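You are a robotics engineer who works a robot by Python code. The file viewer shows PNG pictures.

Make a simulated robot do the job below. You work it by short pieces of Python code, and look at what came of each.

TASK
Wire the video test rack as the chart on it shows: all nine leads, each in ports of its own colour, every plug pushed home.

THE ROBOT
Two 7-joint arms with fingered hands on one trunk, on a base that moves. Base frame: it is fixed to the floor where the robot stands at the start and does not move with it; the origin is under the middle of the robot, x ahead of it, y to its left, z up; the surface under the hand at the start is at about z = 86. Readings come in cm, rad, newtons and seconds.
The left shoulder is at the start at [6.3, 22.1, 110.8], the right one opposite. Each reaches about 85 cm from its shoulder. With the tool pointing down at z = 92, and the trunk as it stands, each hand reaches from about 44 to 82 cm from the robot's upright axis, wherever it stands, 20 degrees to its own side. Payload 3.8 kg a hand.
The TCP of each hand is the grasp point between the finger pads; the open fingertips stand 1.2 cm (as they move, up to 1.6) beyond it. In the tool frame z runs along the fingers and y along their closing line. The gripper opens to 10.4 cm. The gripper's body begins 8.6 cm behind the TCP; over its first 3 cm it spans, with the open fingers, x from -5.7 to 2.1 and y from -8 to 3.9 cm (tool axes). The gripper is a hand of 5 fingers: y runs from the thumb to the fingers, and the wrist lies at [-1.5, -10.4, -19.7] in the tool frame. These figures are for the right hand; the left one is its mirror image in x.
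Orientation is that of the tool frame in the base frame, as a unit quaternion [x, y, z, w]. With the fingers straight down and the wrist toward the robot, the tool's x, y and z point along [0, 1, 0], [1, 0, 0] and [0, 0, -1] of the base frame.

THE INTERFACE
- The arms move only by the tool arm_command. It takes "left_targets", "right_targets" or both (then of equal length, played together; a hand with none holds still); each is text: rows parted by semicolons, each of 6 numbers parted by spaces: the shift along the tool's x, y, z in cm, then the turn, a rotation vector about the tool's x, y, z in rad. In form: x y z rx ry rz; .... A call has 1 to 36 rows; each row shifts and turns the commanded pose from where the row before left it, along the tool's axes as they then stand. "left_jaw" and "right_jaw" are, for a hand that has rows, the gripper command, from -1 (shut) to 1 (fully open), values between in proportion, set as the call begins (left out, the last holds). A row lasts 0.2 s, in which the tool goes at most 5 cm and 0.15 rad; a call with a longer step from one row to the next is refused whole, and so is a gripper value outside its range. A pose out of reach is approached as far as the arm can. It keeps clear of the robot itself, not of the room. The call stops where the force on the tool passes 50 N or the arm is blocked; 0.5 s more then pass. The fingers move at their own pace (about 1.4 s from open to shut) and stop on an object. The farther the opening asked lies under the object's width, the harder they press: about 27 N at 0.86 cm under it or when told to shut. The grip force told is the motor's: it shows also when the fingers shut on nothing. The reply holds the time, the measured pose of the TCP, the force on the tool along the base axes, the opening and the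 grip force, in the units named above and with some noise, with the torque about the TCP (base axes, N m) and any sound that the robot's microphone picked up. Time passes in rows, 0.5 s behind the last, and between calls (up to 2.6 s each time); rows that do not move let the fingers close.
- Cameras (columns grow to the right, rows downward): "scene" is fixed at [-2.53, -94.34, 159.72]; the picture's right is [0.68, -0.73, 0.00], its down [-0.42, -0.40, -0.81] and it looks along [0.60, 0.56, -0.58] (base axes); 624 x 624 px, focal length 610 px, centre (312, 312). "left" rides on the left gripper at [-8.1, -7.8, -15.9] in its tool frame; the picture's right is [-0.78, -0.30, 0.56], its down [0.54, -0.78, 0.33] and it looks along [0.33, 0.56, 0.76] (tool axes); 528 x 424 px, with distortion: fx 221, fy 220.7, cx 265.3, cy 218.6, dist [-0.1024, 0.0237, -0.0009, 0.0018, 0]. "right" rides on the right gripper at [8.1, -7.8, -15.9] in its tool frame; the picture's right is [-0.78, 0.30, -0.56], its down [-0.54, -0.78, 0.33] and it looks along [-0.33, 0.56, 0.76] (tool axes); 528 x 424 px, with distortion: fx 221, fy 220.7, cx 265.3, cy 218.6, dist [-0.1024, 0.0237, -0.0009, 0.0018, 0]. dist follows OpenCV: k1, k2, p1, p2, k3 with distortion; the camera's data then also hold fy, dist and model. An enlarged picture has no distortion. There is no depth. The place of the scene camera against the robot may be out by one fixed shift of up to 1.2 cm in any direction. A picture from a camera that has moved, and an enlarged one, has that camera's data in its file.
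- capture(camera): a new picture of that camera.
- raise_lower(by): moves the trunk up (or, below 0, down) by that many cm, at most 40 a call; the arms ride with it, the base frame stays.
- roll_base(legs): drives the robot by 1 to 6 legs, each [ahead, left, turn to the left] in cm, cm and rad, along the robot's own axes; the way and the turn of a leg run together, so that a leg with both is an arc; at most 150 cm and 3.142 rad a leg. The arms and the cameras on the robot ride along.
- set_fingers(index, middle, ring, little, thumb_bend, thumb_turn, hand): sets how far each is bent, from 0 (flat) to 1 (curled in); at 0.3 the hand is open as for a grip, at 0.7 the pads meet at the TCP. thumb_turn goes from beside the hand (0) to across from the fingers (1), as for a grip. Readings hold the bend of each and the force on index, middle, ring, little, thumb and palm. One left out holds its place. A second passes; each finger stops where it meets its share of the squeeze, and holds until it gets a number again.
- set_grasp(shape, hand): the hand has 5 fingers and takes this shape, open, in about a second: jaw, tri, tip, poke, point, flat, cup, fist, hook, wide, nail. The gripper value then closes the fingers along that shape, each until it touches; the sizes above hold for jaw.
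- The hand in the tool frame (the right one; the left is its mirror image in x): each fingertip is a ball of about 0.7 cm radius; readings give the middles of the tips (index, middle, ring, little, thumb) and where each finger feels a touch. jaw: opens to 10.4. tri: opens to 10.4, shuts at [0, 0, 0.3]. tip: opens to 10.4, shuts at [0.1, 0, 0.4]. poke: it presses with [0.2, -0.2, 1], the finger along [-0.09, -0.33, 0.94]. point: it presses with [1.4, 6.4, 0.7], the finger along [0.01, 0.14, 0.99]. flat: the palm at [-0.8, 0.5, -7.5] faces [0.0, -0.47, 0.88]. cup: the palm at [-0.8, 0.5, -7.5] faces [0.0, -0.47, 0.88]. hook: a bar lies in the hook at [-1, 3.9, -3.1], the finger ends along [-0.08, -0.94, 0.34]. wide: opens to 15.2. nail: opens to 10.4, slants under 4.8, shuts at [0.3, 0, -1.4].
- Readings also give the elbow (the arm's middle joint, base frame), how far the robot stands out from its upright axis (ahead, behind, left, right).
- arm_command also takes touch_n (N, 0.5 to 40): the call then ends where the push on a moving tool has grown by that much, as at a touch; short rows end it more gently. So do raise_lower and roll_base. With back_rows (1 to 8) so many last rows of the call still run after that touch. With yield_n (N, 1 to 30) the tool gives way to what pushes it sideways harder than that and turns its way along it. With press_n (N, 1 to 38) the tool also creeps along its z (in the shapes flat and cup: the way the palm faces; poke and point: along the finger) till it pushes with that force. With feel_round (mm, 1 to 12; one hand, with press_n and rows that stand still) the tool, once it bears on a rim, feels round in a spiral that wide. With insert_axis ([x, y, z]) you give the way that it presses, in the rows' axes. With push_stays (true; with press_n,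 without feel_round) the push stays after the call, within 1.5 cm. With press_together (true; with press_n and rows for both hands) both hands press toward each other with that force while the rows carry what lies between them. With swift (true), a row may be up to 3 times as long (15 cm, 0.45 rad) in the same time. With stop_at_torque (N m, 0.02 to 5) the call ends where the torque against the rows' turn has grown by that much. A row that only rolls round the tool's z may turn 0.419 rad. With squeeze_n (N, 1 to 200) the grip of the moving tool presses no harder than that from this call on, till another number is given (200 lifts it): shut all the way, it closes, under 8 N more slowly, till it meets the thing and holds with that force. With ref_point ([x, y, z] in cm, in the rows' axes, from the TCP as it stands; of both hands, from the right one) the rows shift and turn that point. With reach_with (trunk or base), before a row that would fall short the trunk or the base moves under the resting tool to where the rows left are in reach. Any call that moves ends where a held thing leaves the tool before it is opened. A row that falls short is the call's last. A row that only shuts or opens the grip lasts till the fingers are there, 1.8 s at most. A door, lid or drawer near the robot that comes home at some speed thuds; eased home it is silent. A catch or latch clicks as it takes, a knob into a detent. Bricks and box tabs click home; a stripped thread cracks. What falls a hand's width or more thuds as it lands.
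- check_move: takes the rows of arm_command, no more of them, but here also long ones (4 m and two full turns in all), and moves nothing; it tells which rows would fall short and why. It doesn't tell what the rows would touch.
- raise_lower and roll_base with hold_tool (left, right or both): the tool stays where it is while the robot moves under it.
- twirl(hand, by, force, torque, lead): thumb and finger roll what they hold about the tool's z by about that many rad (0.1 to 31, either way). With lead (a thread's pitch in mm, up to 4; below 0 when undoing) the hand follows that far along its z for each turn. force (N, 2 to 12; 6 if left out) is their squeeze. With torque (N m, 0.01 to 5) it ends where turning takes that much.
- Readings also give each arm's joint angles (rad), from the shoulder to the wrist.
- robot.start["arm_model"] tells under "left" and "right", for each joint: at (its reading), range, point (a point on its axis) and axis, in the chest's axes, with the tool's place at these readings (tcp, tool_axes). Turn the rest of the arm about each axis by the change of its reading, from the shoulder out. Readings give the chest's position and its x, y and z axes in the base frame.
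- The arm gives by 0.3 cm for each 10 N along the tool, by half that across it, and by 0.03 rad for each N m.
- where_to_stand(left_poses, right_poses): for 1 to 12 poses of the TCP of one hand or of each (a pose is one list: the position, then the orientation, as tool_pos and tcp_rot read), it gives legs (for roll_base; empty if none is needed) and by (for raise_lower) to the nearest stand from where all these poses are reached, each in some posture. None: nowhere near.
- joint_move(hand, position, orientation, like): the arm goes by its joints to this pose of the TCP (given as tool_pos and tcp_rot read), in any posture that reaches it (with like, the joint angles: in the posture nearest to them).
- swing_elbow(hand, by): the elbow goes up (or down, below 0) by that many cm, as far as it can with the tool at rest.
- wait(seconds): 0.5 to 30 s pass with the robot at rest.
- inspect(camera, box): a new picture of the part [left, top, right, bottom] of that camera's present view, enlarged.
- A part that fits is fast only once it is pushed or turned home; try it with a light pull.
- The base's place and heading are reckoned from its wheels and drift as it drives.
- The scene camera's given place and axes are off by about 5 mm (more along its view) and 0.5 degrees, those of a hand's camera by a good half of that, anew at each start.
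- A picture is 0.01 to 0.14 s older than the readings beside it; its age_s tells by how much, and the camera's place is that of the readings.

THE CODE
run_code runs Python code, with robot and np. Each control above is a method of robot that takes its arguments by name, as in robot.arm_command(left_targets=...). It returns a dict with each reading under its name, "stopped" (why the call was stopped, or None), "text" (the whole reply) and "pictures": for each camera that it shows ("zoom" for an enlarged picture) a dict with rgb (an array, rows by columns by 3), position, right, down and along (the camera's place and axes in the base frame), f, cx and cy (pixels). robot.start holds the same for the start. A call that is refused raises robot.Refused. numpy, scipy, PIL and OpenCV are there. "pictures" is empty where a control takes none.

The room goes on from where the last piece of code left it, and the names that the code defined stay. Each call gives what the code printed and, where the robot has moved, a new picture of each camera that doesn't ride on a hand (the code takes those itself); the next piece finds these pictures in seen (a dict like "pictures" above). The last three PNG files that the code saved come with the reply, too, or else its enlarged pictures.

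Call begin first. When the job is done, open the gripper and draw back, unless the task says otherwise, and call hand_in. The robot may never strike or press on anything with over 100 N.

Request:
begin()

```text
The code runs in /workdir/runs/start0.
t: 0.0
left_tool_pos: [42.56, -7.16, 130.84]
left_tcp_rot: [0.706, 0.708, -0.001, 0.0]
left_ft_force: [0.4, 0.0, -0.2]
left_torque: [0.01, -0.02, -0.03]
left_opening: 10.35
left_gripper_force: 0.1
left_shape: jaw
left_bend: [0.3, 0.3, 0.3, 0.3, 0.3, 0.97]
left_finger forces: [0.0, 0.0, 0.0, 0.1, 0.1, 0.0]
left_fingertips: [[-0.63, 5.78, 0.33], [1.08, 5.89, 0.37], [2.84, 6.02, 0.01], [4.28, 5.74, -1.9], [0.03, -5.86, 0.18]]
left_joint angles: [2.454, 0.024, -1.117, 1.173, 1.435, -2.011, 1.133]
left_elbow: [28.01, 19.91, 130.75]
right_tool_pos: [38.85, -45.45, 135.03]
right_tcp_rot: [0.707, 0.707, 0.0, 0.0]
right_ft_force: [0.6, -0.4, 0.4]
right_torque: [-0.03, -0.02, 0.01]
right_opening: 10.37
right_gripper_force: 0.1
right_shape: jaw
right_bend: [0.3, 0.3, 0.3, 0.3, 0.3, 0.97]
right_finger forces: [0.1, 0.1, 0.1, 0.0, 0.0, 0.0]
right_fingertips: [[0.61, 5.89, 0.29], [-1.16, 5.95, 0.47], [-2.87, 5.92, -0.04], [-4.39, 5.66, -1.86], [-0.08, -5.93, 0.2]]
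right_joint angles: [2.913, 1.08, -1.646, 1.155, 1.642, -2.011, 0.082]
right_elbow: [13.26, -46.26, 125.73]
trunk travel left (down, up): [-19.0, 26.7]
robot x, y, heading: [-0.18, -0.38, -0.0]
stands out: [50.1, 31.6, 30.0, 51.7]
chest position: [2.43, 0.11, 111.5]
chest axes: [[0.9825, 0.0, -0.1861], [0.0, 1.0, 0.0001], [0.1861, -0.0001, 0.9825]]
at 0 s; pictures: scene
```

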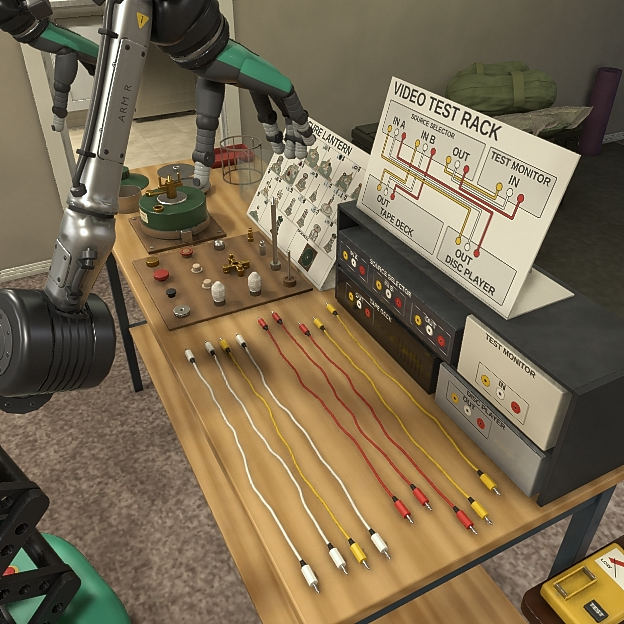

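```python
from PIL import Image
import cv2, json
print(robot.start.keys())
print(robot.start['arm_model'])
def save(p,name):
    Image.fromarray(np.asarray(p['rgb']).astype(np.uint8)).save(name)
r=robot.inspect(camera='scene',box=[350,70,590,310]); print(r['text']); save(r['pictures']['zoom'],'z1.png')
r=robot.inspect(camera='scene',box=[325,220,475,370]); save(r['pictures']['zoom'],'z2.png')
r=robot.inspect(camera='scene',box=[420,300,590,470]); save(r['pictures']['zoom'],'z3.png')
print({k:v for k,v in r['pictures']['zoom'].items() if k!='rgb'})
```

```text
dict_keys(['stopped', 'text', 't', 'left_tool_pos', 'left_tcp_rot', 'left_ft_force', 'left_torque', 'left_opening', 'left_gripper_force', 'left_shape', 'left_bend', 'left_finger forces', 'left_fingertips', 'left_joint angles', 'left_elbow', 'right_tool_pos', 'right_tcp_rot', 'right_ft_force', 'right_torque', 'right_opening', 'right_gripper_force', 'right_shape', 'right_bend', 'right_finger forces', 'right_fingertips', 'right_joint angles', 'right_elbow', 'trunk travel left (down, up)', 'robot x, y, heading', 'stands out', 'chest position', 'chest axes', 'pictures', 'arm_model'])
{'left': {'at': [2.45428, 0.02374, -1.11649, 1.17338, 1.43431, -2.0101, 1.13202], 'range': [[-1.15192, 2.96706], [-0.40143, 2.56563], [-2.56563, 2.56563], [0.03491, 2.51327], [-2.86234, 2.86234], [-2.00713, 2.00713], [-3.00197, 3.00197]], 'point': [[3.97, 15.22, 0.02], [3.97, 22.12, 0.02], [9.53, 22.33, 6.79], [21.52, 20.16, 23.46], [23.05, 12.66, 31.22], [21.82, -5.61, 43.96], [25.89, -5.6, 40.26]], 'axis': [[0.0, -1.0, 0.0001], [-0.7731, 0.0001, 0.6343], [-0.6341, -0.0238, -0.7729], [0.7012, -0.4388, -0.5618], [0.0549, 0.819, -0.5711], [-0.6088, -0.4259, -0.6693], [-0.7396, -0.0003, 0.673]], 'slides': [False, False, False, False, False, False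, False], 'tcp': [35.75, -7.1, 26.52], 'tool_axes': [[-0.001, 1.0, -0.0006], [0.9826, 0.0011, 0.1857], [0.1857, -0.0004, -0.9826]]}, 'right': {'at': [2.91278, 1.07984, -1.64567, 1.15611, 1.64148, -2.0101, 0.08273], 'range': [[-1.15192, 2.96706], [-0.40143, 2.56563], [-2.56563, 2.56563], [0.03491, 2.51327], [-2.86234, 2.86234], [-2.00713, 2.00713], [-3.00197, 3.00197]], 'point': [[3.97, -15.19, 0.02], [3.97, -22.1, 0.02], [4.9, -29.82, 4.05], [7.89, -46.46, 15.92], [10.92, -48.62, 26.17], [17.44, -46.94, 47.43], [21.51, -46.94, 43.73]], 'axis': [[0.0, -1.0, 0.0001], [0.974, -0.0001, -0.2266], [0.1068, -0.8818, 0.4593], [-0.9563, 0.0353, 0.2903], [0.2922, 0.0751, 0.9534], [0.0557, -0.9966, 0.0614], [0.7399, -0.0001, -0.6727]], 'slides': [False, False, False, False, False, False, False], 'tcp': [31.37, -45.44, 30.0], 'tool_axes': [[-0.0001, 1.0, -0.0003], [0.9825, 0.0002, 0.186], [0.186, -0.0002, -0.9825]]}}
2.60 times; it has an f, cx and cy of its own
{'position': array([ -2.53, -94.34, 159.72]), 'right': array([ 0.6817, -0.7316,  0.    ]), 'down': array([-0.424, -0.395, -0.815]), 'along': array([ 0.5963,  0.5556, -0.5795]), 'f': 2238.7, 'cx': -396.4, 'cy': 44.0, 'age_s': 0.043}
at 0 s; pictures: z1.png, z2.png, z3.png
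```

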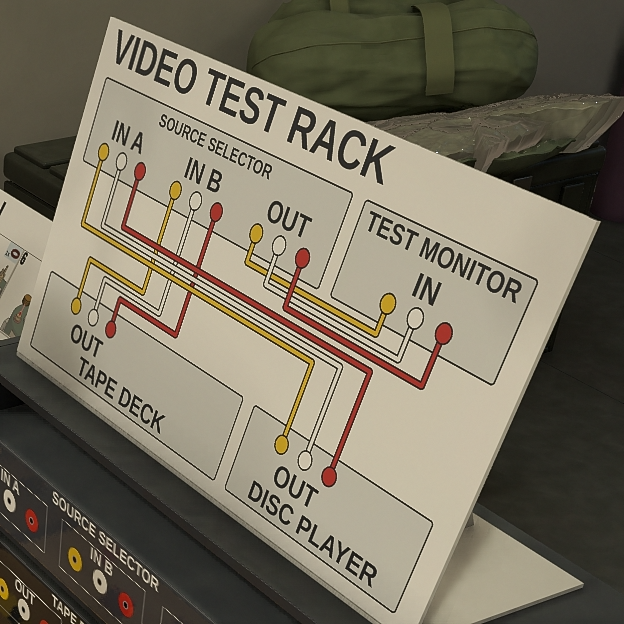

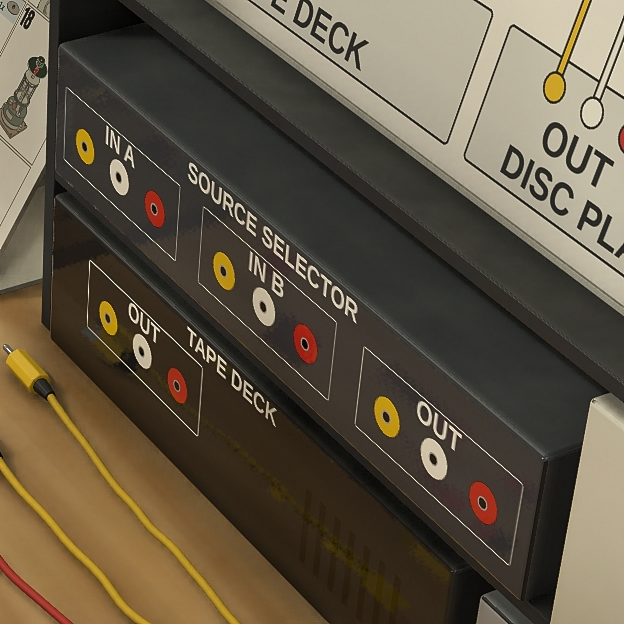

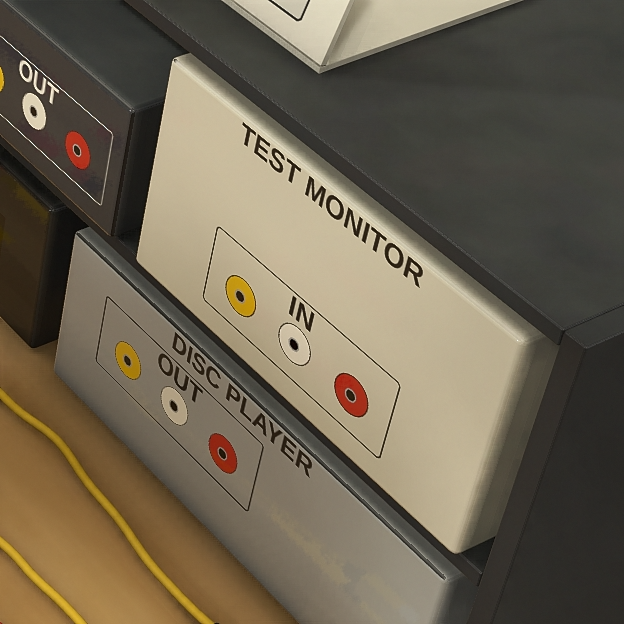

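```python
r=robot.inspect(camera='scene',box=[372,115,492,235]); save(r['pictures']['zoom'],'z1.png')
r=robot.capture(camera='left'); save(r['pictures']['left'],'l.png'); print({k:v for k,v in r['pictures']['left'].items() if k!='rgb'})
r=robot.capture(camera='right'); save(r['pictures']['right'],'r.png'); print({k:v for k,v in r['pictures']['right'].items() if k!='rgb'})
print(r.keys())
```

```text
{'position': array([ 34.56, -15.24, 146.83]), 'right': array([-0.2948, -0.7768, -0.5564]), 'down': array([-0.7778,  0.5333, -0.3325]), 'along': array([ 0.555 ,  0.3348, -0.7614]), 'f': 221.0, 'cx': 265.3, 'cy': 218.6, 'fy': 220.7, 'dist': array([-0.1024,  0.0237, -0.0009,  0.0018,  0.    ]), 'model': 'radial', 'age_s': 0.019}
{'position': array([ 31.05, -37.28, 151.1 ]), 'right': array([ 0.295 , -0.7771,  0.556 ]), 'down': array([-0.7775, -0.5335, -0.333 ]), 'along': array([ 0.5553, -0.3341, -0.7615]), 'f': 221.0, 'cx': 265.3, 'cy': 218.6, 'fy': 220.7, 'dist': array([-0.1024,  0.0237, -0.0009,  0.0018,  0.    ]), 'model': 'radial', 'age_s': 0.018}
dict_keys(['stopped', 'text', 'taken', 'pictures'])
at 0 s; pictures: z1.png, l.png, r.png
```

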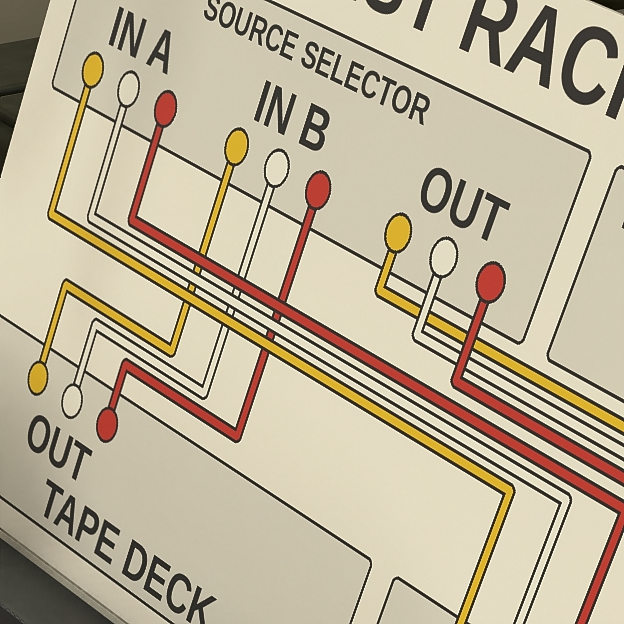

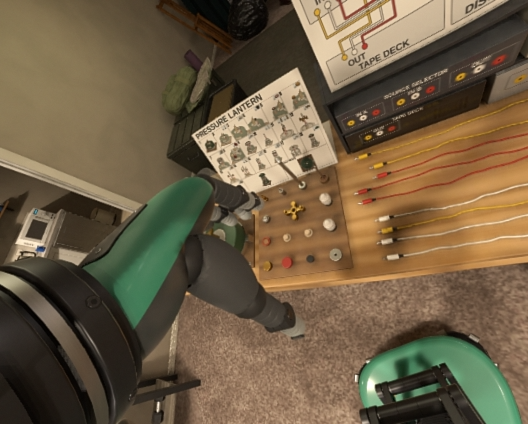

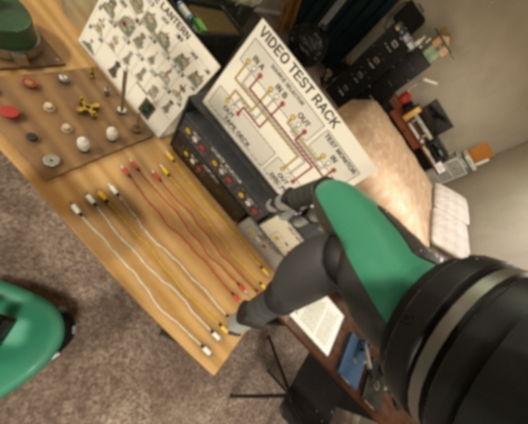

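```python
from scipy.spatial.transform import Rotation as Rot
np.set_printoptions(precision=2,suppress=True,linewidth=150)
def ray(p,u,v):
    f=p['f']; fy=p.get('fy',f)
    if p.get('dist') is not None:
        K=np.array([[f,0,p['cx']],[0,fy,p['cy']],[0,0,1.]])
        q=cv2.undistortPointsIter(np.array([[[u,v]]],float),K,np.array(p['dist'],float),None,None,(3,50,1e-9))[0,0]
        x,y=q
    else:
        x=(u-p['cx'])/f; y=(v-p['cy'])/fy
    d=x*np.array(p['right'])+y*np.array(p['down'])+np.array(p['along'])
    return np.array(p['position'],float),d/np.linalg.norm(d)
def proj(p,X):
    X=np.array(X,float)-p['position']
    x=X@p['right']/(X@p['along']); y=X@p['down']/(X@p['along'])
    if p.get('dist') is not None:
        k1,k2,p1,p2,k3=p['dist']; r2=x*x+y*y; s=1+k1*r2+k2*r2*r2+k3*r2**3
        x,y=x*s+2*p1*x*y+p2*(r2+2*x*x), y*s+p1*(r2+2*y*y)+2*p2*x*y
    return np.array([p['f']*x+p['cx'],p.get('fy',p['f'])*y+p['cy']])
def onplane(p,u,v,axis,val):
    o,d=ray(p,u,v); return o+d*(val-o[axis])/d[axis]
def tri(rays):
    A=np.zeros((3,3));b=np.zeros(3)
    for o,d in rays:
        M=np.eye(3)-np.outer(d,d);A+=M;b+=M@o
    X=np.linalg.solve(A,b)
    return X,[float(np.linalg.norm(np.cross(X-o,d))) for o,d in rays]
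def zoom(cam,box,name=None):
    r=robot.inspect(camera=cam,box=[int(b) for b in box]); p=r['pictures']['zoom']
    if name: save(p,name)
    return p
S0=robot.start['pictures']['scene']
for n,(u,v) in dict(w1=(190,356),w2=(210,348),y1=(226,345),w3=(242,342),r1=(263,324),r2=(278,317),r3=(304,329),y2=(320,324),y3=(332,311),
  w1e=(309,576),w2e=(337,558),y1e=(358,553),w3e=(379,543),r1e=(402,509),r2e=(421,496),r3e=(466,519),y2e=(481,510),y3e=(488,482),
  tabc=(375,615),tab2=(624,468),rackfl=(336,303),rackfr=(541,505)).items():
    print(n,onplane(S0,u,v,2,86.6 if len(n)<4 else 86))
za=zoom('scene',[170,290,350,400],'z1.png')
zb=zoom('scene',[280,450,520,610],'z2.png')
zc=zoom('left',[330,60,528,280],'z3.png')
```

```text
w1 [ 46.65 -17.19  86.6 ]
w2 [ 50.74 -18.07  86.6 ]
y1 [ 53.43 -19.6   86.6 ]
w3 [ 56.15 -21.16  86.6 ]
r1 [ 62.94 -19.86  86.6 ]
r2 [ 66.68 -20.35  86.6 ]
r3 [ 67.35 -27.05  86.6 ]
y2 [ 70.76 -28.26  86.6 ]
y3 [ 75.8  -27.03  86.6 ]
w1e [ 29.58 -63.89  86.6 ]
w2e [ 33.96 -64.85  86.6 ]
y1e [ 36.41 -66.41  86.6 ]
w3e [ 39.51 -67.53  86.6 ]
r1e [ 46.05 -66.57  86.6 ]
r2e [ 49.76 -67.26  86.6 ]
r3e [ 50.81 -74.11  86.6 ]
y2e [ 53.56 -74.88  86.6 ]
y3e [ 58.64 -73.09  86.6 ]
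tabc [ 31.62 -73.09  86.  ]
tab2 [ 75.74 -86.83  86.  ]
rackfl [ 79.23 -25.15  86.  ]
rackfr [ 60.69 -80.61  86.  ]
at 0 s; pictures: z1.png, z2.png, z3.png
```

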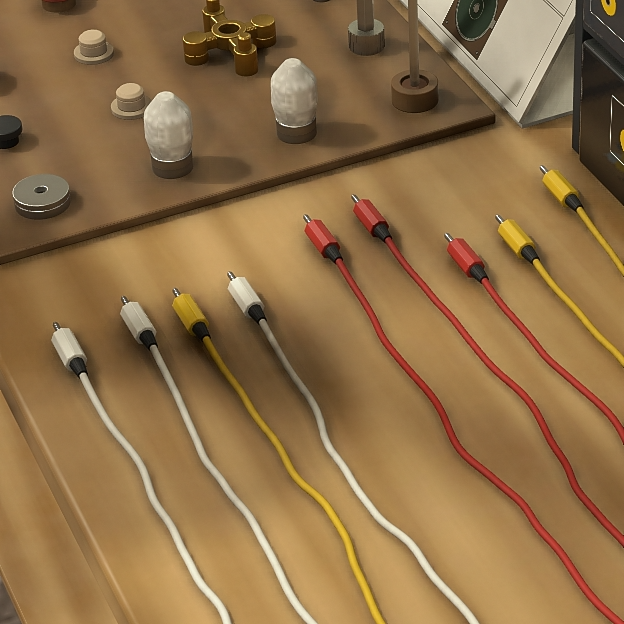

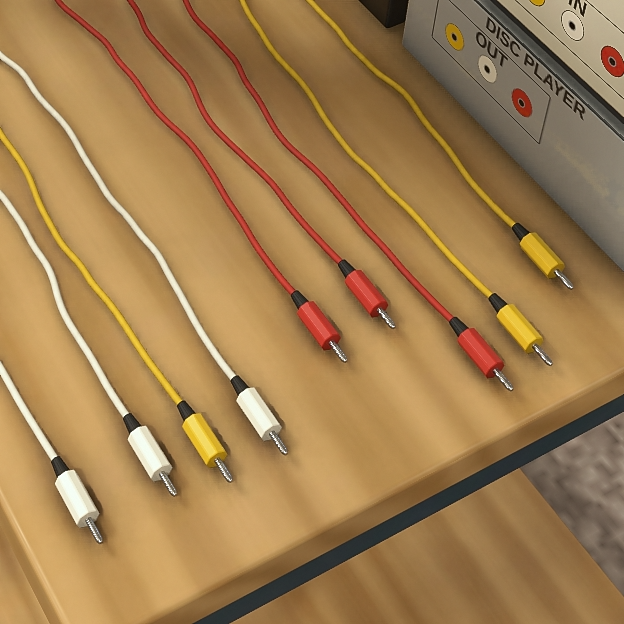

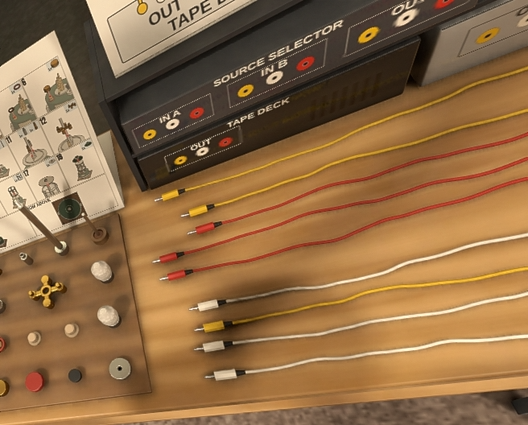

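```python
sA=zoom('scene',[335,240,455,360],'z1.png')
lA=zoom('left',[335,70,465,174],'z2.png')
lB=zoom('left',[428,30,528,110],'z3.png')
sB=zoom('scene',[430,340,550,460])
```

```text
at 0 s; pictures: z1.png, z2.png, z3.png
```

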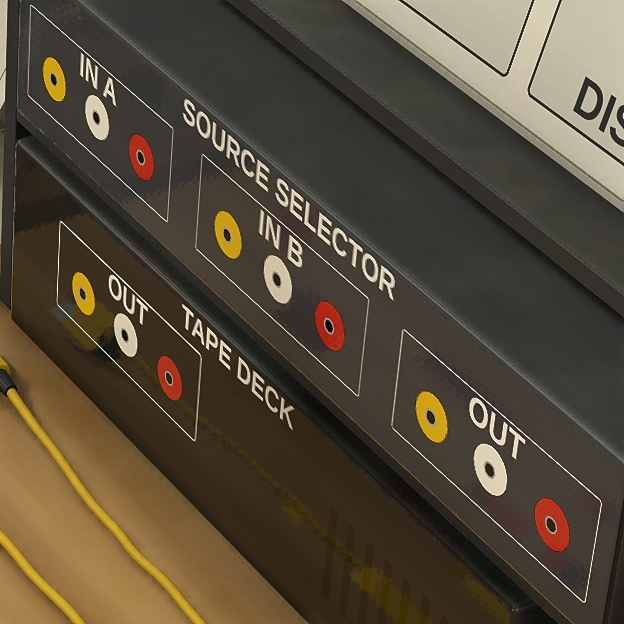

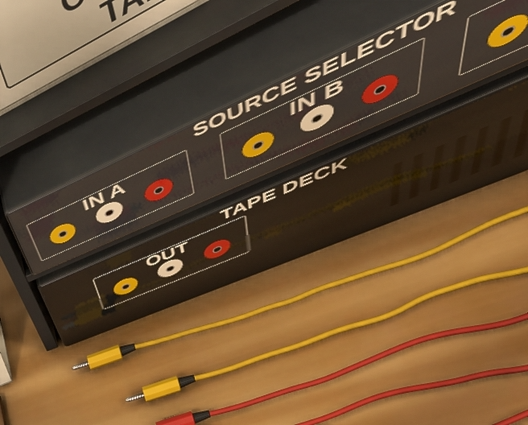

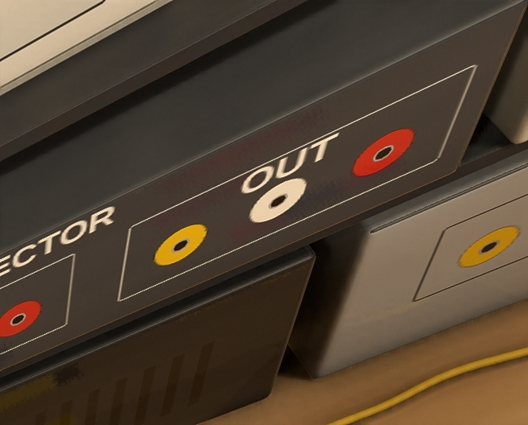

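```python
pp={'Ay':((sA,54,79),(lA,62,233)),'Aw':((sA,96.5,117.5),(lA,109,212)),'Ar':((sA,141,158),(lA,159,190)),
'By':((sA,227,235),(lA,258,145)),'Bw':((sA,277,279),(lA,316.5,118)),'Br':((sA,329,326),(lA,379.5,89.5)),
'Oy':((sA,431,417),(lB,180,246)),'Ow':((sA,490,469),(lB,278,201)),'Or':((sA,551,524),(lB,383,153)),
'Ty':((sA,83,293),(lA,125,287)),'Tw':((sA,125.5,335),(lA,170,268)),'Tr':((sA,169.5,378),(lA,217,249))}
P0={}
for k,v in pp.items():
    X,e=tri([ray(*a) for a in v]); P0[k]=X; print(k,X,np.round(e,2))
print(tri([ray(za,543,168),ray(lA,73,369)]),tri([ray(za,498,217),ray(lA,126,401)]))
print(tri([ray(za,55,324),ray(zc,206,378)]))
save(sB,'z1.png')
```

```text
Ay [ 79.31 -27.42  98.86] [0.3 0.3]
Aw [ 78.18 -30.47  98.88] [0.3 0.3]
Ar [ 77.06 -33.52  98.88] [0.29 0.29]
By [ 75.03 -39.08  98.93] [0.3 0.3]
Bw [ 73.97 -42.11  98.96] [0.31 0.31]
Br [ 72.87 -45.14  98.96] [0.31 0.31]
Oy [ 70.85 -50.72  98.99] [0.31 0.31]
Ow [ 69.75 -53.75  99.04] [0.31 0.31]
Or [ 68.66 -56.75  99.07] [0.32 0.32]
Ty [ 78.31 -30.06  90.64] [0.25 0.25]
Tw [ 77.21 -33.15  90.69] [0.29 0.29]
Tr [ 76.11 -36.18  90.71] [0.29 0.29]
(array([ 77.71, -24.02,  86.3 ]), [0.20749824106594994, 0.20749824106592787]) (array([ 72.06, -25.51,  86.31]), [0.20285863256082898, 0.20285863256083023])
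(array([ 47.67, -14.64,  86.44]), [0.046662809194332446, 0.046662809194327956])
at 0 s; pictures: z1.png
```

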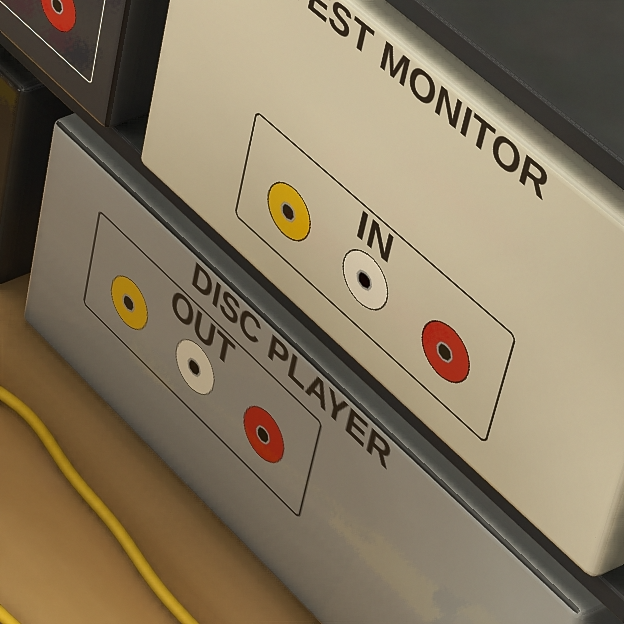

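```python
import time
r=robot.set_grasp(shape='tip',hand='right'); print(r['text'])
Z='0 0 0 0 0 0'
r=robot.arm_command(right_targets=Z,right_jaw=-0.7); print(r['right_fingertips'],r['right_opening'],r['right_bend'],r['pictures'].keys())
r=robot.set_grasp(shape='nail',hand='left'); print(r['left_fingertips'],r['left_opening'],r['left_bend'])
r=robot.arm_command(left_targets=Z,left_jaw=-0.7); print(r['left_fingertips'],r['left_opening'],r['left_bend'])
zoom('right',[180,150,380,350],'z1.png')
zoom('left',[150,150,350,350],'z2.png')
zoom('scene',[150,30,350,230],'z3.png')
```

```text
t: 0.9
left_tool_pos: [42.55, -7.16, 130.84]
left_tcp_rot: [0.706, 0.708, -0.001, 0.0]
left_ft_force: [-0.7, 0.0, 0.3]
left_torque: [0.01, 0.03, 0.01]
left_opening: 10.35
left_gripper_force: 0.0
left_shape: jaw
left_bend: [0.3, 0.3, 0.3, 0.3, 0.3, 0.97]
left_finger forces: [0.1, 0.0, 0.0, 0.1, 0.0, 0.0]
left_fingertips: [[-0.63, 5.78, 0.33], [1.08, 5.89, 0.37], [2.84, 6.02, 0.01], [4.28, 5.74, -1.9], [0.03, -5.86, 0.18]]
left_joint angles: [2.454, 0.024, -1.117, 1.173, 1.435, -2.011, 1.133]
left_elbow: [28.01, 19.91, 130.75]
right_tool_pos: [38.84, -45.45, 135.03]
right_tcp_rot: [0.707, 0.707, 0.0, 0.0]
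right_ft_force: [-0.1, -0.2, 0.1]
right_torque: [0.04, 0.01, 0.0]
right_opening: 10.3
right_gripper_force: 0.0
right_shape: tip
right_bend: [0.31, 0.9, 0.92, 0.92, 0.3, 0.97]
right_finger forces: [0.0, 0.1, 0.0, 0.1, 0.1, 0.0]
right_fingertips: [[0.12, 5.68, 0.32], [-0.97, -0.29, -4.19], [-2.52, -0.73, -5.05], [-3.7, -0.92, -5.48], [-0.08, -5.93, 0.2]]
right_joint angles: [2.913, 1.08, -1.646, 1.155, 1.641, -2.011, 0.082]
right_elbow: [13.26, -46.26, 125.73]
trunk travel left (down, up): [-19.0, 26.7]
robot x, y, heading: [-0.18, -0.38, -0.0]
stands out: [50.1, 31.6, 30.0, 51.7]
chest position: [2.42, 0.1, 111.5]
chest axes: [[0.9826, 0.0, -0.186], [0.0, 1.0, 0.0001], [0.186, -0.0001, 0.9826]]
[[0.24, 0.94, 0.3], [-0.83, -0.4, -4.73], [-2.56, -0.68, -5.53], [-3.57, -0.84, -6.28], [0.02, -1.15, 0.23]] 1.53 [0.7, 0.93, 0.95, 0.97, 0.65, 1.0] dict_keys([])
[[-0.09, 5.79, 0.31], [0.92, -0.33, -4.26], [2.52, -0.66, -5.03], [3.77, -0.96, -5.66], [0.03, -5.86, 0.18]] 10.32 [0.31, 0.9, 0.92, 0.92, 0.3, 0.97]
[[-0.22, 1.54, -1.43], [0.88, -0.44, -4.73], [2.59, -0.62, -5.51], [3.54, -0.8, -6.21], [-0.3, -1.62, -1.5]] 1.63 [0.73, 0.93, 0.95, 0.96, 0.5, 1.0]
at 6 s; pictures: scene, z1.png, z2.png, z3.png
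```

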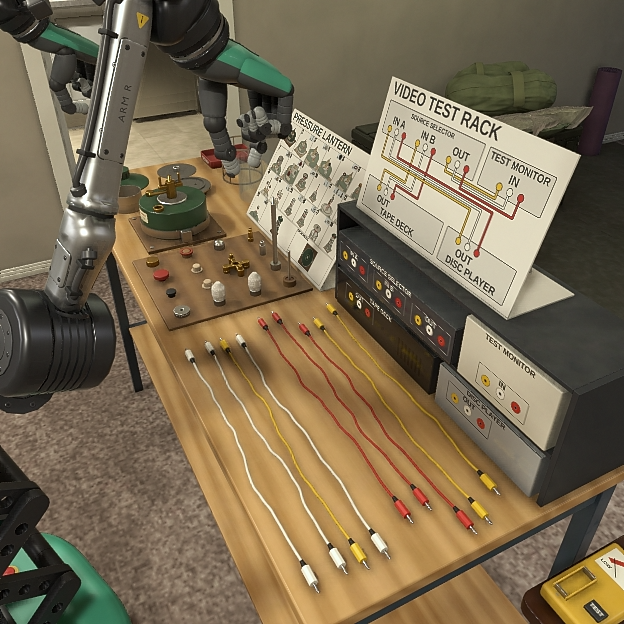

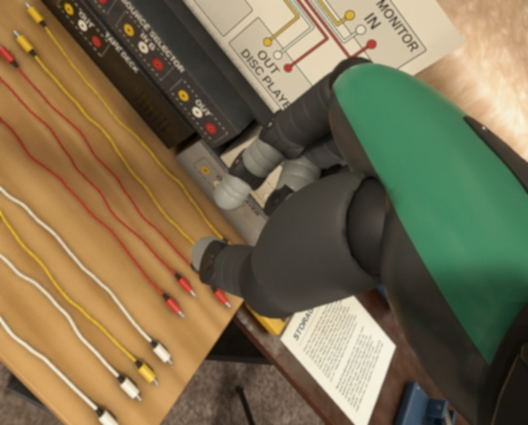

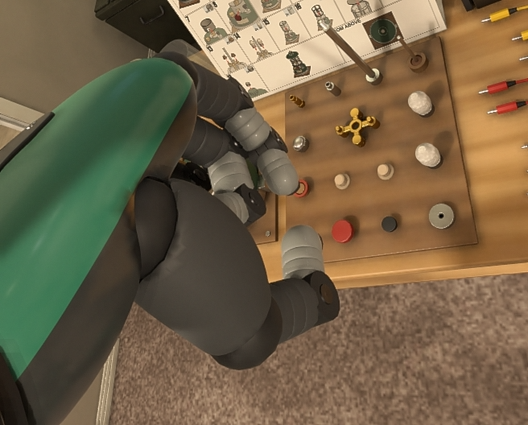

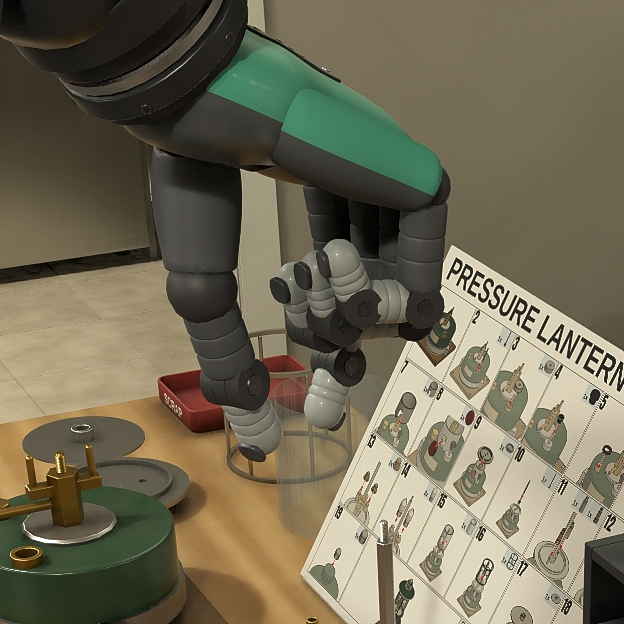

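```python
r=robot.wait(seconds=0.5); print(r['right_fingertips'],r['right_opening'],r['left_fingertips'],r['left_opening'])
save(S0,'scene_start_keep.png')
s1=zoom('scene',[130,170,350,390],'z1.png')
l1=zoom('left',[240,130,400,290],'z2.png')
s2=zoom('scene',[330,60,624,354],'z3.png')
```

```text
[[0.05, 1.39, 0.39], [-0.86, -0.43, -4.69], [-2.41, -0.74, -5.5], [-3.62, -0.84, -6.24], [0.03, -1.61, 0.29]] 1.47 [[-0.22, 1.54, -1.43], [0.88, -0.44, -4.73], [2.59, -0.62, -5.51], [3.54, -0.8, -6.21], [-0.3, -1.62, -1.5]] 1.57
at 7 s; pictures: scene, z1.png, z2.png, z3.png
```

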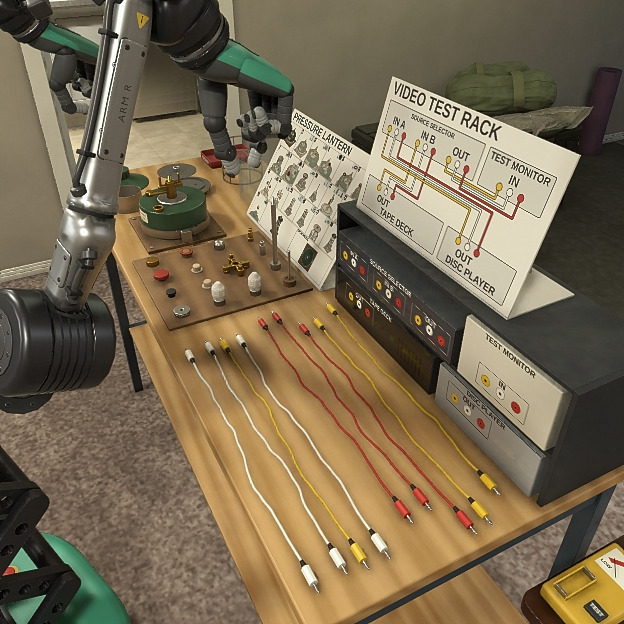

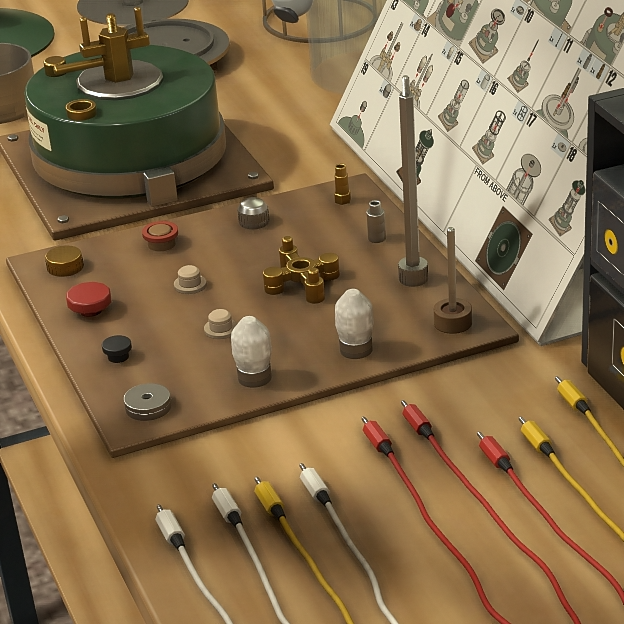

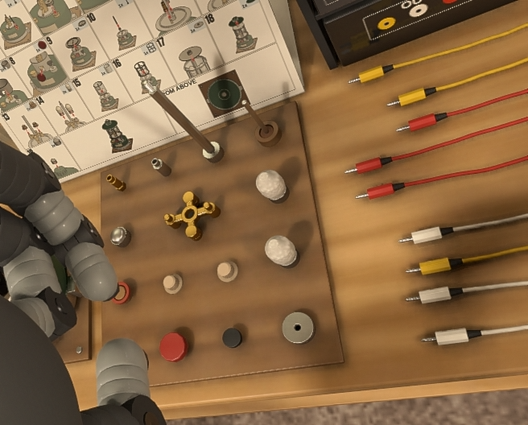

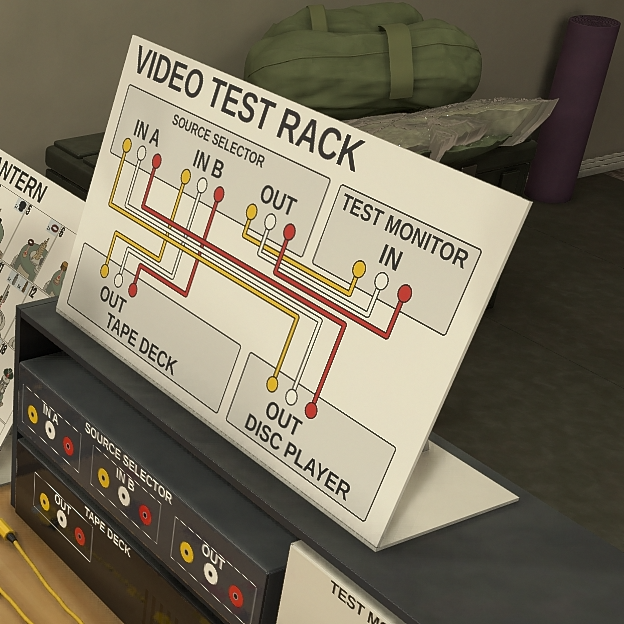

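```python
YAW=np.radians(-19.96)
Rr=Rot.from_euler('z',YAW).as_matrix()   # rack -> base
def toR(X): return Rr.T@np.array(X,float)
def fromR(X): return Rr@np.array(X,float)
def onU(p,u,v,U):
    o,d=ray(p,u,v); o=toR(o); d=toR(d); return o+d*(U-o[0])/d[0]
for k,X in P0.items(): print(k,toR(X))
for k,(u,v) in dict(Dy=(129,302),Dw=(194,367),Dr=(263,434),My=(289,212),Mw=(364,280),Mr=(445,351)).items(): print(k,onU(sB,u,v,83.9))
print('rod1',toR(tri([ray(s1,406,78),ray(l1,143,82)])[0]),'rod2',toR(tri([ray(s1,451,229),ray(l1,245,101)])[0]))
print('bulb',toR(tri([ray(s1,353,291),ray(l1,268,181)])[0]),toR(tri([ray(s1,250,317),ray(l1,279,250)])[0]))
print('board',toR(tri([ray(s1,518,338),ray(l1,295,101)])[0]),toR(tri([ray(s1,113,451),ray(l1,342,361)])[0]))
print('rack top left',onU(s2,17,305,83.9),'top right',onU(S0,573,391,83.9),'bottom right',onU(S0,541,505,83.9))
for u,v in [(57,314),(377,549)]: print('chart base',toR(onplane(s2,u,v,2,107.5)))
print('table front',toR(onplane(l1,400,391,2,85.7)),toR(onplane(l1,528,378,2,85.7)),'right edge',toR(onplane(zb,400,500,2,85.7)))
for n,a,b in [('tip',(515,387),(503,372))]:
    pass
for pts in [[(57,459),(62,473),(88,520),(100,541)],[(520,227),(529,238),(557,271),(570,287)]]:
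    Q=[toR(onplane(zb,u,v,2,86.4)) for u,v in pts]; print(np.array(Q), np.linalg.norm(np.diff(Q,axis=0),axis=1))
```

```text
Ay [83.9   1.3  98.86]
Aw [83.88 -1.95 98.88]
Ar [83.87 -5.2  98.88]
By [ 83.87 -11.12  98.93]
Bw [ 83.9  -14.33  98.96]
Br [ 83.91 -17.55  98.96]
Oy [ 83.91 -23.48  98.99]
Ow [ 83.91 -26.71  99.04]
Or [ 83.91 -29.91  99.07]
Ty [83.87 -1.52 90.64]
Tw [83.88 -4.8  90.69]
Tr [83.89 -8.02 90.71]
Dy [ 83.9  -35.03  90.44]
Dw [ 83.9  -38.23  90.42]
Dr [ 83.9  -41.46  90.46]
My [ 83.9  -40.59  98.65]
Mw [ 83.9  -43.76  98.65]
Mr [ 83.9  -46.99  98.71]
rod1 [ 77.7   22.07 104.06] rod2 [77.39 13.98 95.05]
bulb [68.75 13.64 91.85] [60.45 13.45 92.01]
board [81.32 10.44 86.21] [48.92 10.3  86.18]
rack top left [ 83.9    5.17 108.12] top right [ 83.9  -54.56 108.11] bottom right [ 83.9  -55.47  86.89]
chart base [ 86.89   2.99 107.5 ]
chart base [ 87.83 -38.57 107.5 ]
table front [45.6   5.57 85.7 ] [45.74 -4.74 85.7 ] right edge [ 64.31 -56.9   85.7 ]
[[ 49.83 -47.47  86.4 ]
 [ 49.71 -48.28  86.4 ]
 [ 49.73 -51.1   86.4 ]
 [ 49.75 -52.33  86.4 ]] [0.82 2.83 1.23]
[[ 80.46 -46.45  86.4 ]
 [ 80.4  -47.32  86.4 ]
 [ 80.27 -49.88  86.4 ]
 [ 80.18 -51.08  86.4 ]] [0.87 2.57 1.2 ]
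at 7 s; pictures: none, as the robot has not moved
```

```python
from scipy.optimize import least_squares
AM=robot.start['arm_model']
def fk_chest(h,q,pts=False):
    m=AM[h]; R=np.eye(3); t=np.zeros(3); P=[]
    for i in range(7):
        a=np.array(m['axis'][i]);a=a/np.linalg.norm(a);p=np.array(m['point'][i])
        P.append(R@p+t)
        Ri=Rot.from_rotvec(a*(q[i]-m['at'][i])).as_matrix(); ti=p-Ri@p
        t=R@ti+t; R=R@Ri
    R0=Rot.from_matrix(np.array(m['tool_axes']).T).as_matrix()
    return (R@np.array(m['tcp'])+t, R@R0, np.array(P)) if pts else (R@np.array(m['tcp'])+t, R@R0)
def fk(h,q,chest):
    cp,cR=chest; p,R,P=fk_chest(h,q,True); return cp+cR@p,cR@R,(cR@P.T).T+cp
def chest_of(r): return np.array(r['chest position']),np.array(r['chest axes']).T
for h in ('left','right'):
    p,R,P=fk(h,r[h+'_joint angles'],chest_of(r)); print(p,r[h+'_tool_pos'],P[3],r[h+'_elbow'])
    print((R.T@(P[4:]-p).T).T)
CH={0:chest_of(r)}
r=robot.raise_lower(by=10); print(r['text']); CH[10]=chest_of(r)
```

```text
[ 42.49  -6.97 130.88] [42.55, -7.16, 130.84] [ 27.93  20.26 130.54] [28.01, 19.91, 130.75]
[[ 19.77 -11.56  -6.98]
 [  1.49 -10.45 -19.72]
 [  1.5   -7.13 -15.33]]
[ 38.8  -45.37 135.12] [38.85, -45.45, 135.03] [ 13.13 -46.36 125.67] [13.26, -46.26, 125.73]
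[[ -3.16 -20.79  -0.03]
 [ -1.5  -10.44 -19.71]
 [ -1.5   -7.13 -15.32]]
t: 8.7
left_tool_pos: [42.59, -7.16, 140.72]
left_tcp_rot: [0.706, 0.708, -0.001, -0.002]
left_ft_force: [0.0, 0.8, -0.1]
left_torque: [-0.01, 0.03, 0.0]
left_opening: 1.57
left_gripper_force: 0.1
left_shape: nail
left_bend: [0.73, 0.93, 0.95, 0.96, 0.5, 1.0]
left_finger forces: [0.0, 0.1, 0.1, 0.1, 0.0, 0.0]
left_fingertips: [[-0.22, 1.54, -1.43], [0.88, -0.44, -4.73], [2.59, -0.62, -5.51], [3.54, -0.8, -6.21], [-0.3, -1.62, -1.5]]
left_joint angles: [2.264, -0.019, -1.059, 1.098, 1.295, -2.011, 1.049]
left_elbow: [26.0, 18.99, 139.41]
right_tool_pos: [39.04, -45.62, 144.96]
right_tcp_rot: [0.707, 0.708, -0.002, -0.002]
right_ft_force: [-0.4, 0.7, 0.0]
right_torque: [0.03, 0.02, 0.02]
right_opening: 1.47
right_gripper_force: 0.1
right_shape: tip
right_bend: [0.64, 0.93, 0.95, 0.96, 0.65, 1.0]
right_finger forces: [0.0, 0.0, 0.0, 0.1, 0.0, 0.1]
right_fingertips: [[0.05, 1.39, 0.39], [-0.86, -0.43, -4.69], [-2.41, -0.74, -5.5], [-3.62, -0.84, -6.24], [0.03, -1.61, 0.29]]
right_joint angles: [2.592, 1.04, -1.412, 1.1, 1.518, -2.016, 0.059]
right_elbow: [12.78, -45.62, 136.01]
trunk travel left (down, up): [-29.0, 16.7]
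robot x, y, heading: [-0.18, -0.38, -0.0]
stands out: [48.5, 31.6, 30.0, 51.8]
chest position: [-0.65, -0.04, 121.84]
chest axes: [[0.9971, 0.0, -0.0757], [0.0, 1.0, 0.0004], [0.0757, -0.0004, 0.9971]]
at 9 s; pictures: scene
```

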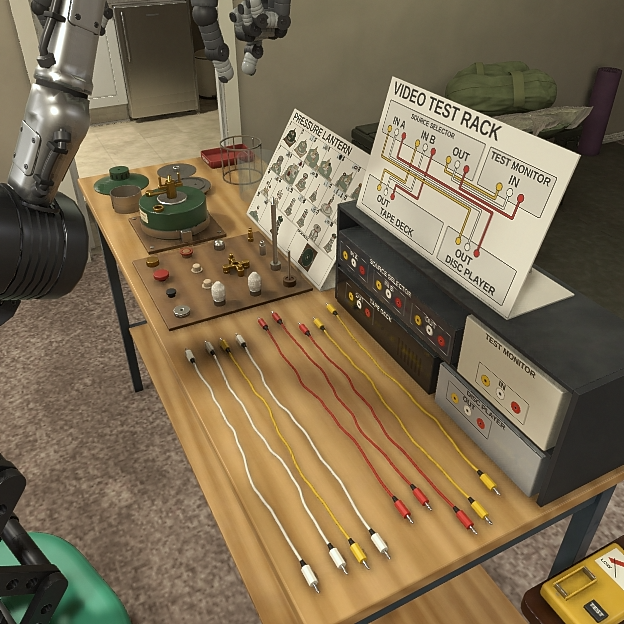

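```python
UP=np.array([0,0,1.])
def gR(h,psi,th,roll=0):
    # tool rotation (rack frame) : plug heading psi (deg, 0 = into rack), tilt th, roll about the plug axis
    a=np.array([np.cos(np.radians(psi)),np.sin(np.radians(psi)),0]); t=np.radians(th)
    x=np.cos(t)*a+np.sin(t)*UP; z=np.sin(t)*a-np.cos(t)*UP
    if h=='left': x=-x
    R=np.column_stack([x,np.cross(z,x),z])
    return Rot.from_rotvec(a*np.radians(roll)).as_matrix()@R
def ik(h,p,R,chest,q0,wq=0.05):
    rg=np.array(AM[h]['range']); q0=np.clip(q0,rg[:,0]+.02,rg[:,1]-.02)
    def f(q):
        pp,RR,_=fk(h,q,chest)
        return np.r_[pp-p,20*Rot.from_matrix(RR@R.T).as_rotvec(),wq*(q-q0)]
    s=least_squares(f,q0,bounds=(rg[:,0]+.01,rg[:,1]-.01),max_nfev=60)
    return s.x,np.linalg.norm(s.fun[:6])
def chestAt(ub,vb,hd,lev):
    cp,cR=CH[lev]; Rz=Rot.from_euler('z',np.radians(hd)).as_matrix()
    return np.array([ub,vb,0])+Rz@(cp-np.array([-0.18,-0.38,0])),Rz@cR
qn=np.array([0.8,0.5,0,1.2,0,0,0])
t0=time.time()
for lev in (0,10):
  for vb in (15,0,-15):
    ch=chestAt(10,vb,0,lev); print('lev',lev,'vb',vb)
    for nm,p,R in [('pick front',[50,0,86.5],gR('right',90,35)),('pick back',[76,0,86.5],gR('right',90,35)),('Ty',[82,-1.5,90.7],gR('right',0,35)),('Ay',[82,1.3,99],gR('right',0,35)),('Or',[82,-30,99],gR('right',0,35))]:
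        q,e=ik('right',np.array(p),R,ch,qn); _,_,P=fk('right',q,ch)
        print('  ',nm,round(e,2),q,'elbow',P[3])
print(time.time()-t0)
```

```text
lev 0 vb 15
   pick front 0.0 [-0.12  0.6   0.16  2.5   0.9  -1.26  0.67] elbow [ 12.16 -23.39  87.09]
   pick back 0.0 [ 0.8   0.29 -0.13  1.46  0.78 -1.28  0.36] elbow [ 35.07 -14.7   89.53]
   Ty 0.0 [ 1.03 -0.31 -0.06  1.14 -0.92 -1.55  1.81] elbow [39.27  2.39 94.59]
   Ay 0.0 [ 1.21 -0.34 -0.09  1.09 -0.91 -1.69  1.77] elbow [41.46  3.45 99.07]
   Or 0.0 [ 1.22  0.02  0.38  1.19 -0.75 -1.38  1.26] elbow [42.98 -8.34 98.24]
lev 0 vb 0
   pick front 0.0 [ 0.11  0.18 -0.41  2.47  0.26 -1.46  0.79] elbow [ 17.07 -25.82  81.74]
   pick back 0.0 [ 0.82 -0.03 -0.23  1.43  0.43 -1.25  0.5 ] elbow [ 36.13 -19.99  89.02]
   Ty 0.0 [ 1.38 -0.39 -0.53  0.54 -0.5  -1.65  2.29] elbow [ 42.02  -9.09 103.48]
   Ay 0.36 [ 1.81 -0.39 -1.53  0.32  0.71 -1.64  2.43] elbow [ 42.32  -7.74 112.39]
   Or 0.0 [ 1.14 -0.15  0.13  1.29 -0.83 -1.56  1.48] elbow [ 41.82 -17.48  96.51]
lev 0 vb -15
   pick front 0.0 [ 0.15 -0.23 -0.75  2.16 -0.21 -1.42  0.81] elbow [ 17.58 -27.99  82.75]
   pick back 0.0 [ 1.08 -0.07 -0.72  1.14  0.47 -1.02  0.94] elbow [ 40.48 -32.54  94.35]
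   Ty 5.99 [ 1.66 -0.39 -1.57  0.54  0.65 -1.53  2.67] elbow [ 42.24 -22.74 108.18]
   Ay 7.36 [ 1.82 -0.39 -1.57  0.59  0.76 -1.57  2.64] elbow [ 42.32 -22.74 112.28]
   Or 0.0 [ 1.2  -0.33 -0.07  1.12 -0.91 -1.68  1.74] elbow [ 41.44 -26.97  98.67]
lev 10 vb 15
   pick front 0.0 [-0.24  0.64 -0.05  2.21  0.82 -0.92  0.56] elbow [  8.91 -24.05  98.28]
   pick back 0.0 [ 0.71  0.24 -0.18  1.1   0.84 -1.01  0.14] elbow [ 32.67 -13.25 100.3 ]
   Ty 0.0 [ 0.99 -0.22 -0.17  0.71 -0.81 -1.34  2.12] elbow [ 37.76   0.05 106.51]
   Ay 0.0 [ 1.07 -0.28 -0.15  0.8  -0.82 -1.49  2.02] elbow [ 38.55   1.75 108.87]
   Or 0.0 [ 1.04  0.05  0.38  0.95 -0.76 -1.15  1.46] elbow [ 38.97  -9.31 107.21]
lev 10 vb 0
   pick front 0.0 [-0.1   0.21 -0.4   2.18  0.28 -1.09  0.68] elbow [ 11.29 -26.78  92.72]
   pick back 0.0 [ 0.77  0.08 -0.44  1.07  0.64 -0.87  0.46] elbow [ 34.27 -22.75 100.84]
   Ty 2.44 [ 1.3  -0.39 -1.    0.19 -0.05 -1.3   2.52] elbow [ 38.58  -8.35 114.34]
   Ay 2.35 [ 1.51 -0.39 -1.55  0.26  0.6  -1.42  2.52] elbow [ 39.11  -7.88 118.02]
   Or 0.0 [ 0.96 -0.1   0.09  1.06 -0.79 -1.36  1.7 ] elbow [ 37.78 -18.98 105.31]
lev 10 vb -15
   pick front 0.0 [-0.04 -0.2  -0.63  1.91 -0.14 -1.07  0.73] elbow [ 12.53 -29.26  93.19]
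   pick back 0.0 [ 1.01 -0.2  -0.72  0.64  0.55 -0.65  0.74] elbow [ 37.52 -29.15 106.51]
   Ty 8.57 [ 1.35 -0.39 -1.57  0.43  0.5  -1.29  2.71] elbow [ 38.25 -22.88 114.08]
   Ay 9.03 [ 1.5  -0.39 -1.57  0.51  0.6  -1.38  2.68] elbow [ 39.06 -22.88 117.7 ]
   Or 0.0 [ 1.05 -0.27 -0.13  0.84 -0.83 -1.49  1.98] elbow [ 38.4  -28.69 108.29]
4.231781482696533
at 9 s; pictures: none, as the robot has not moved
```

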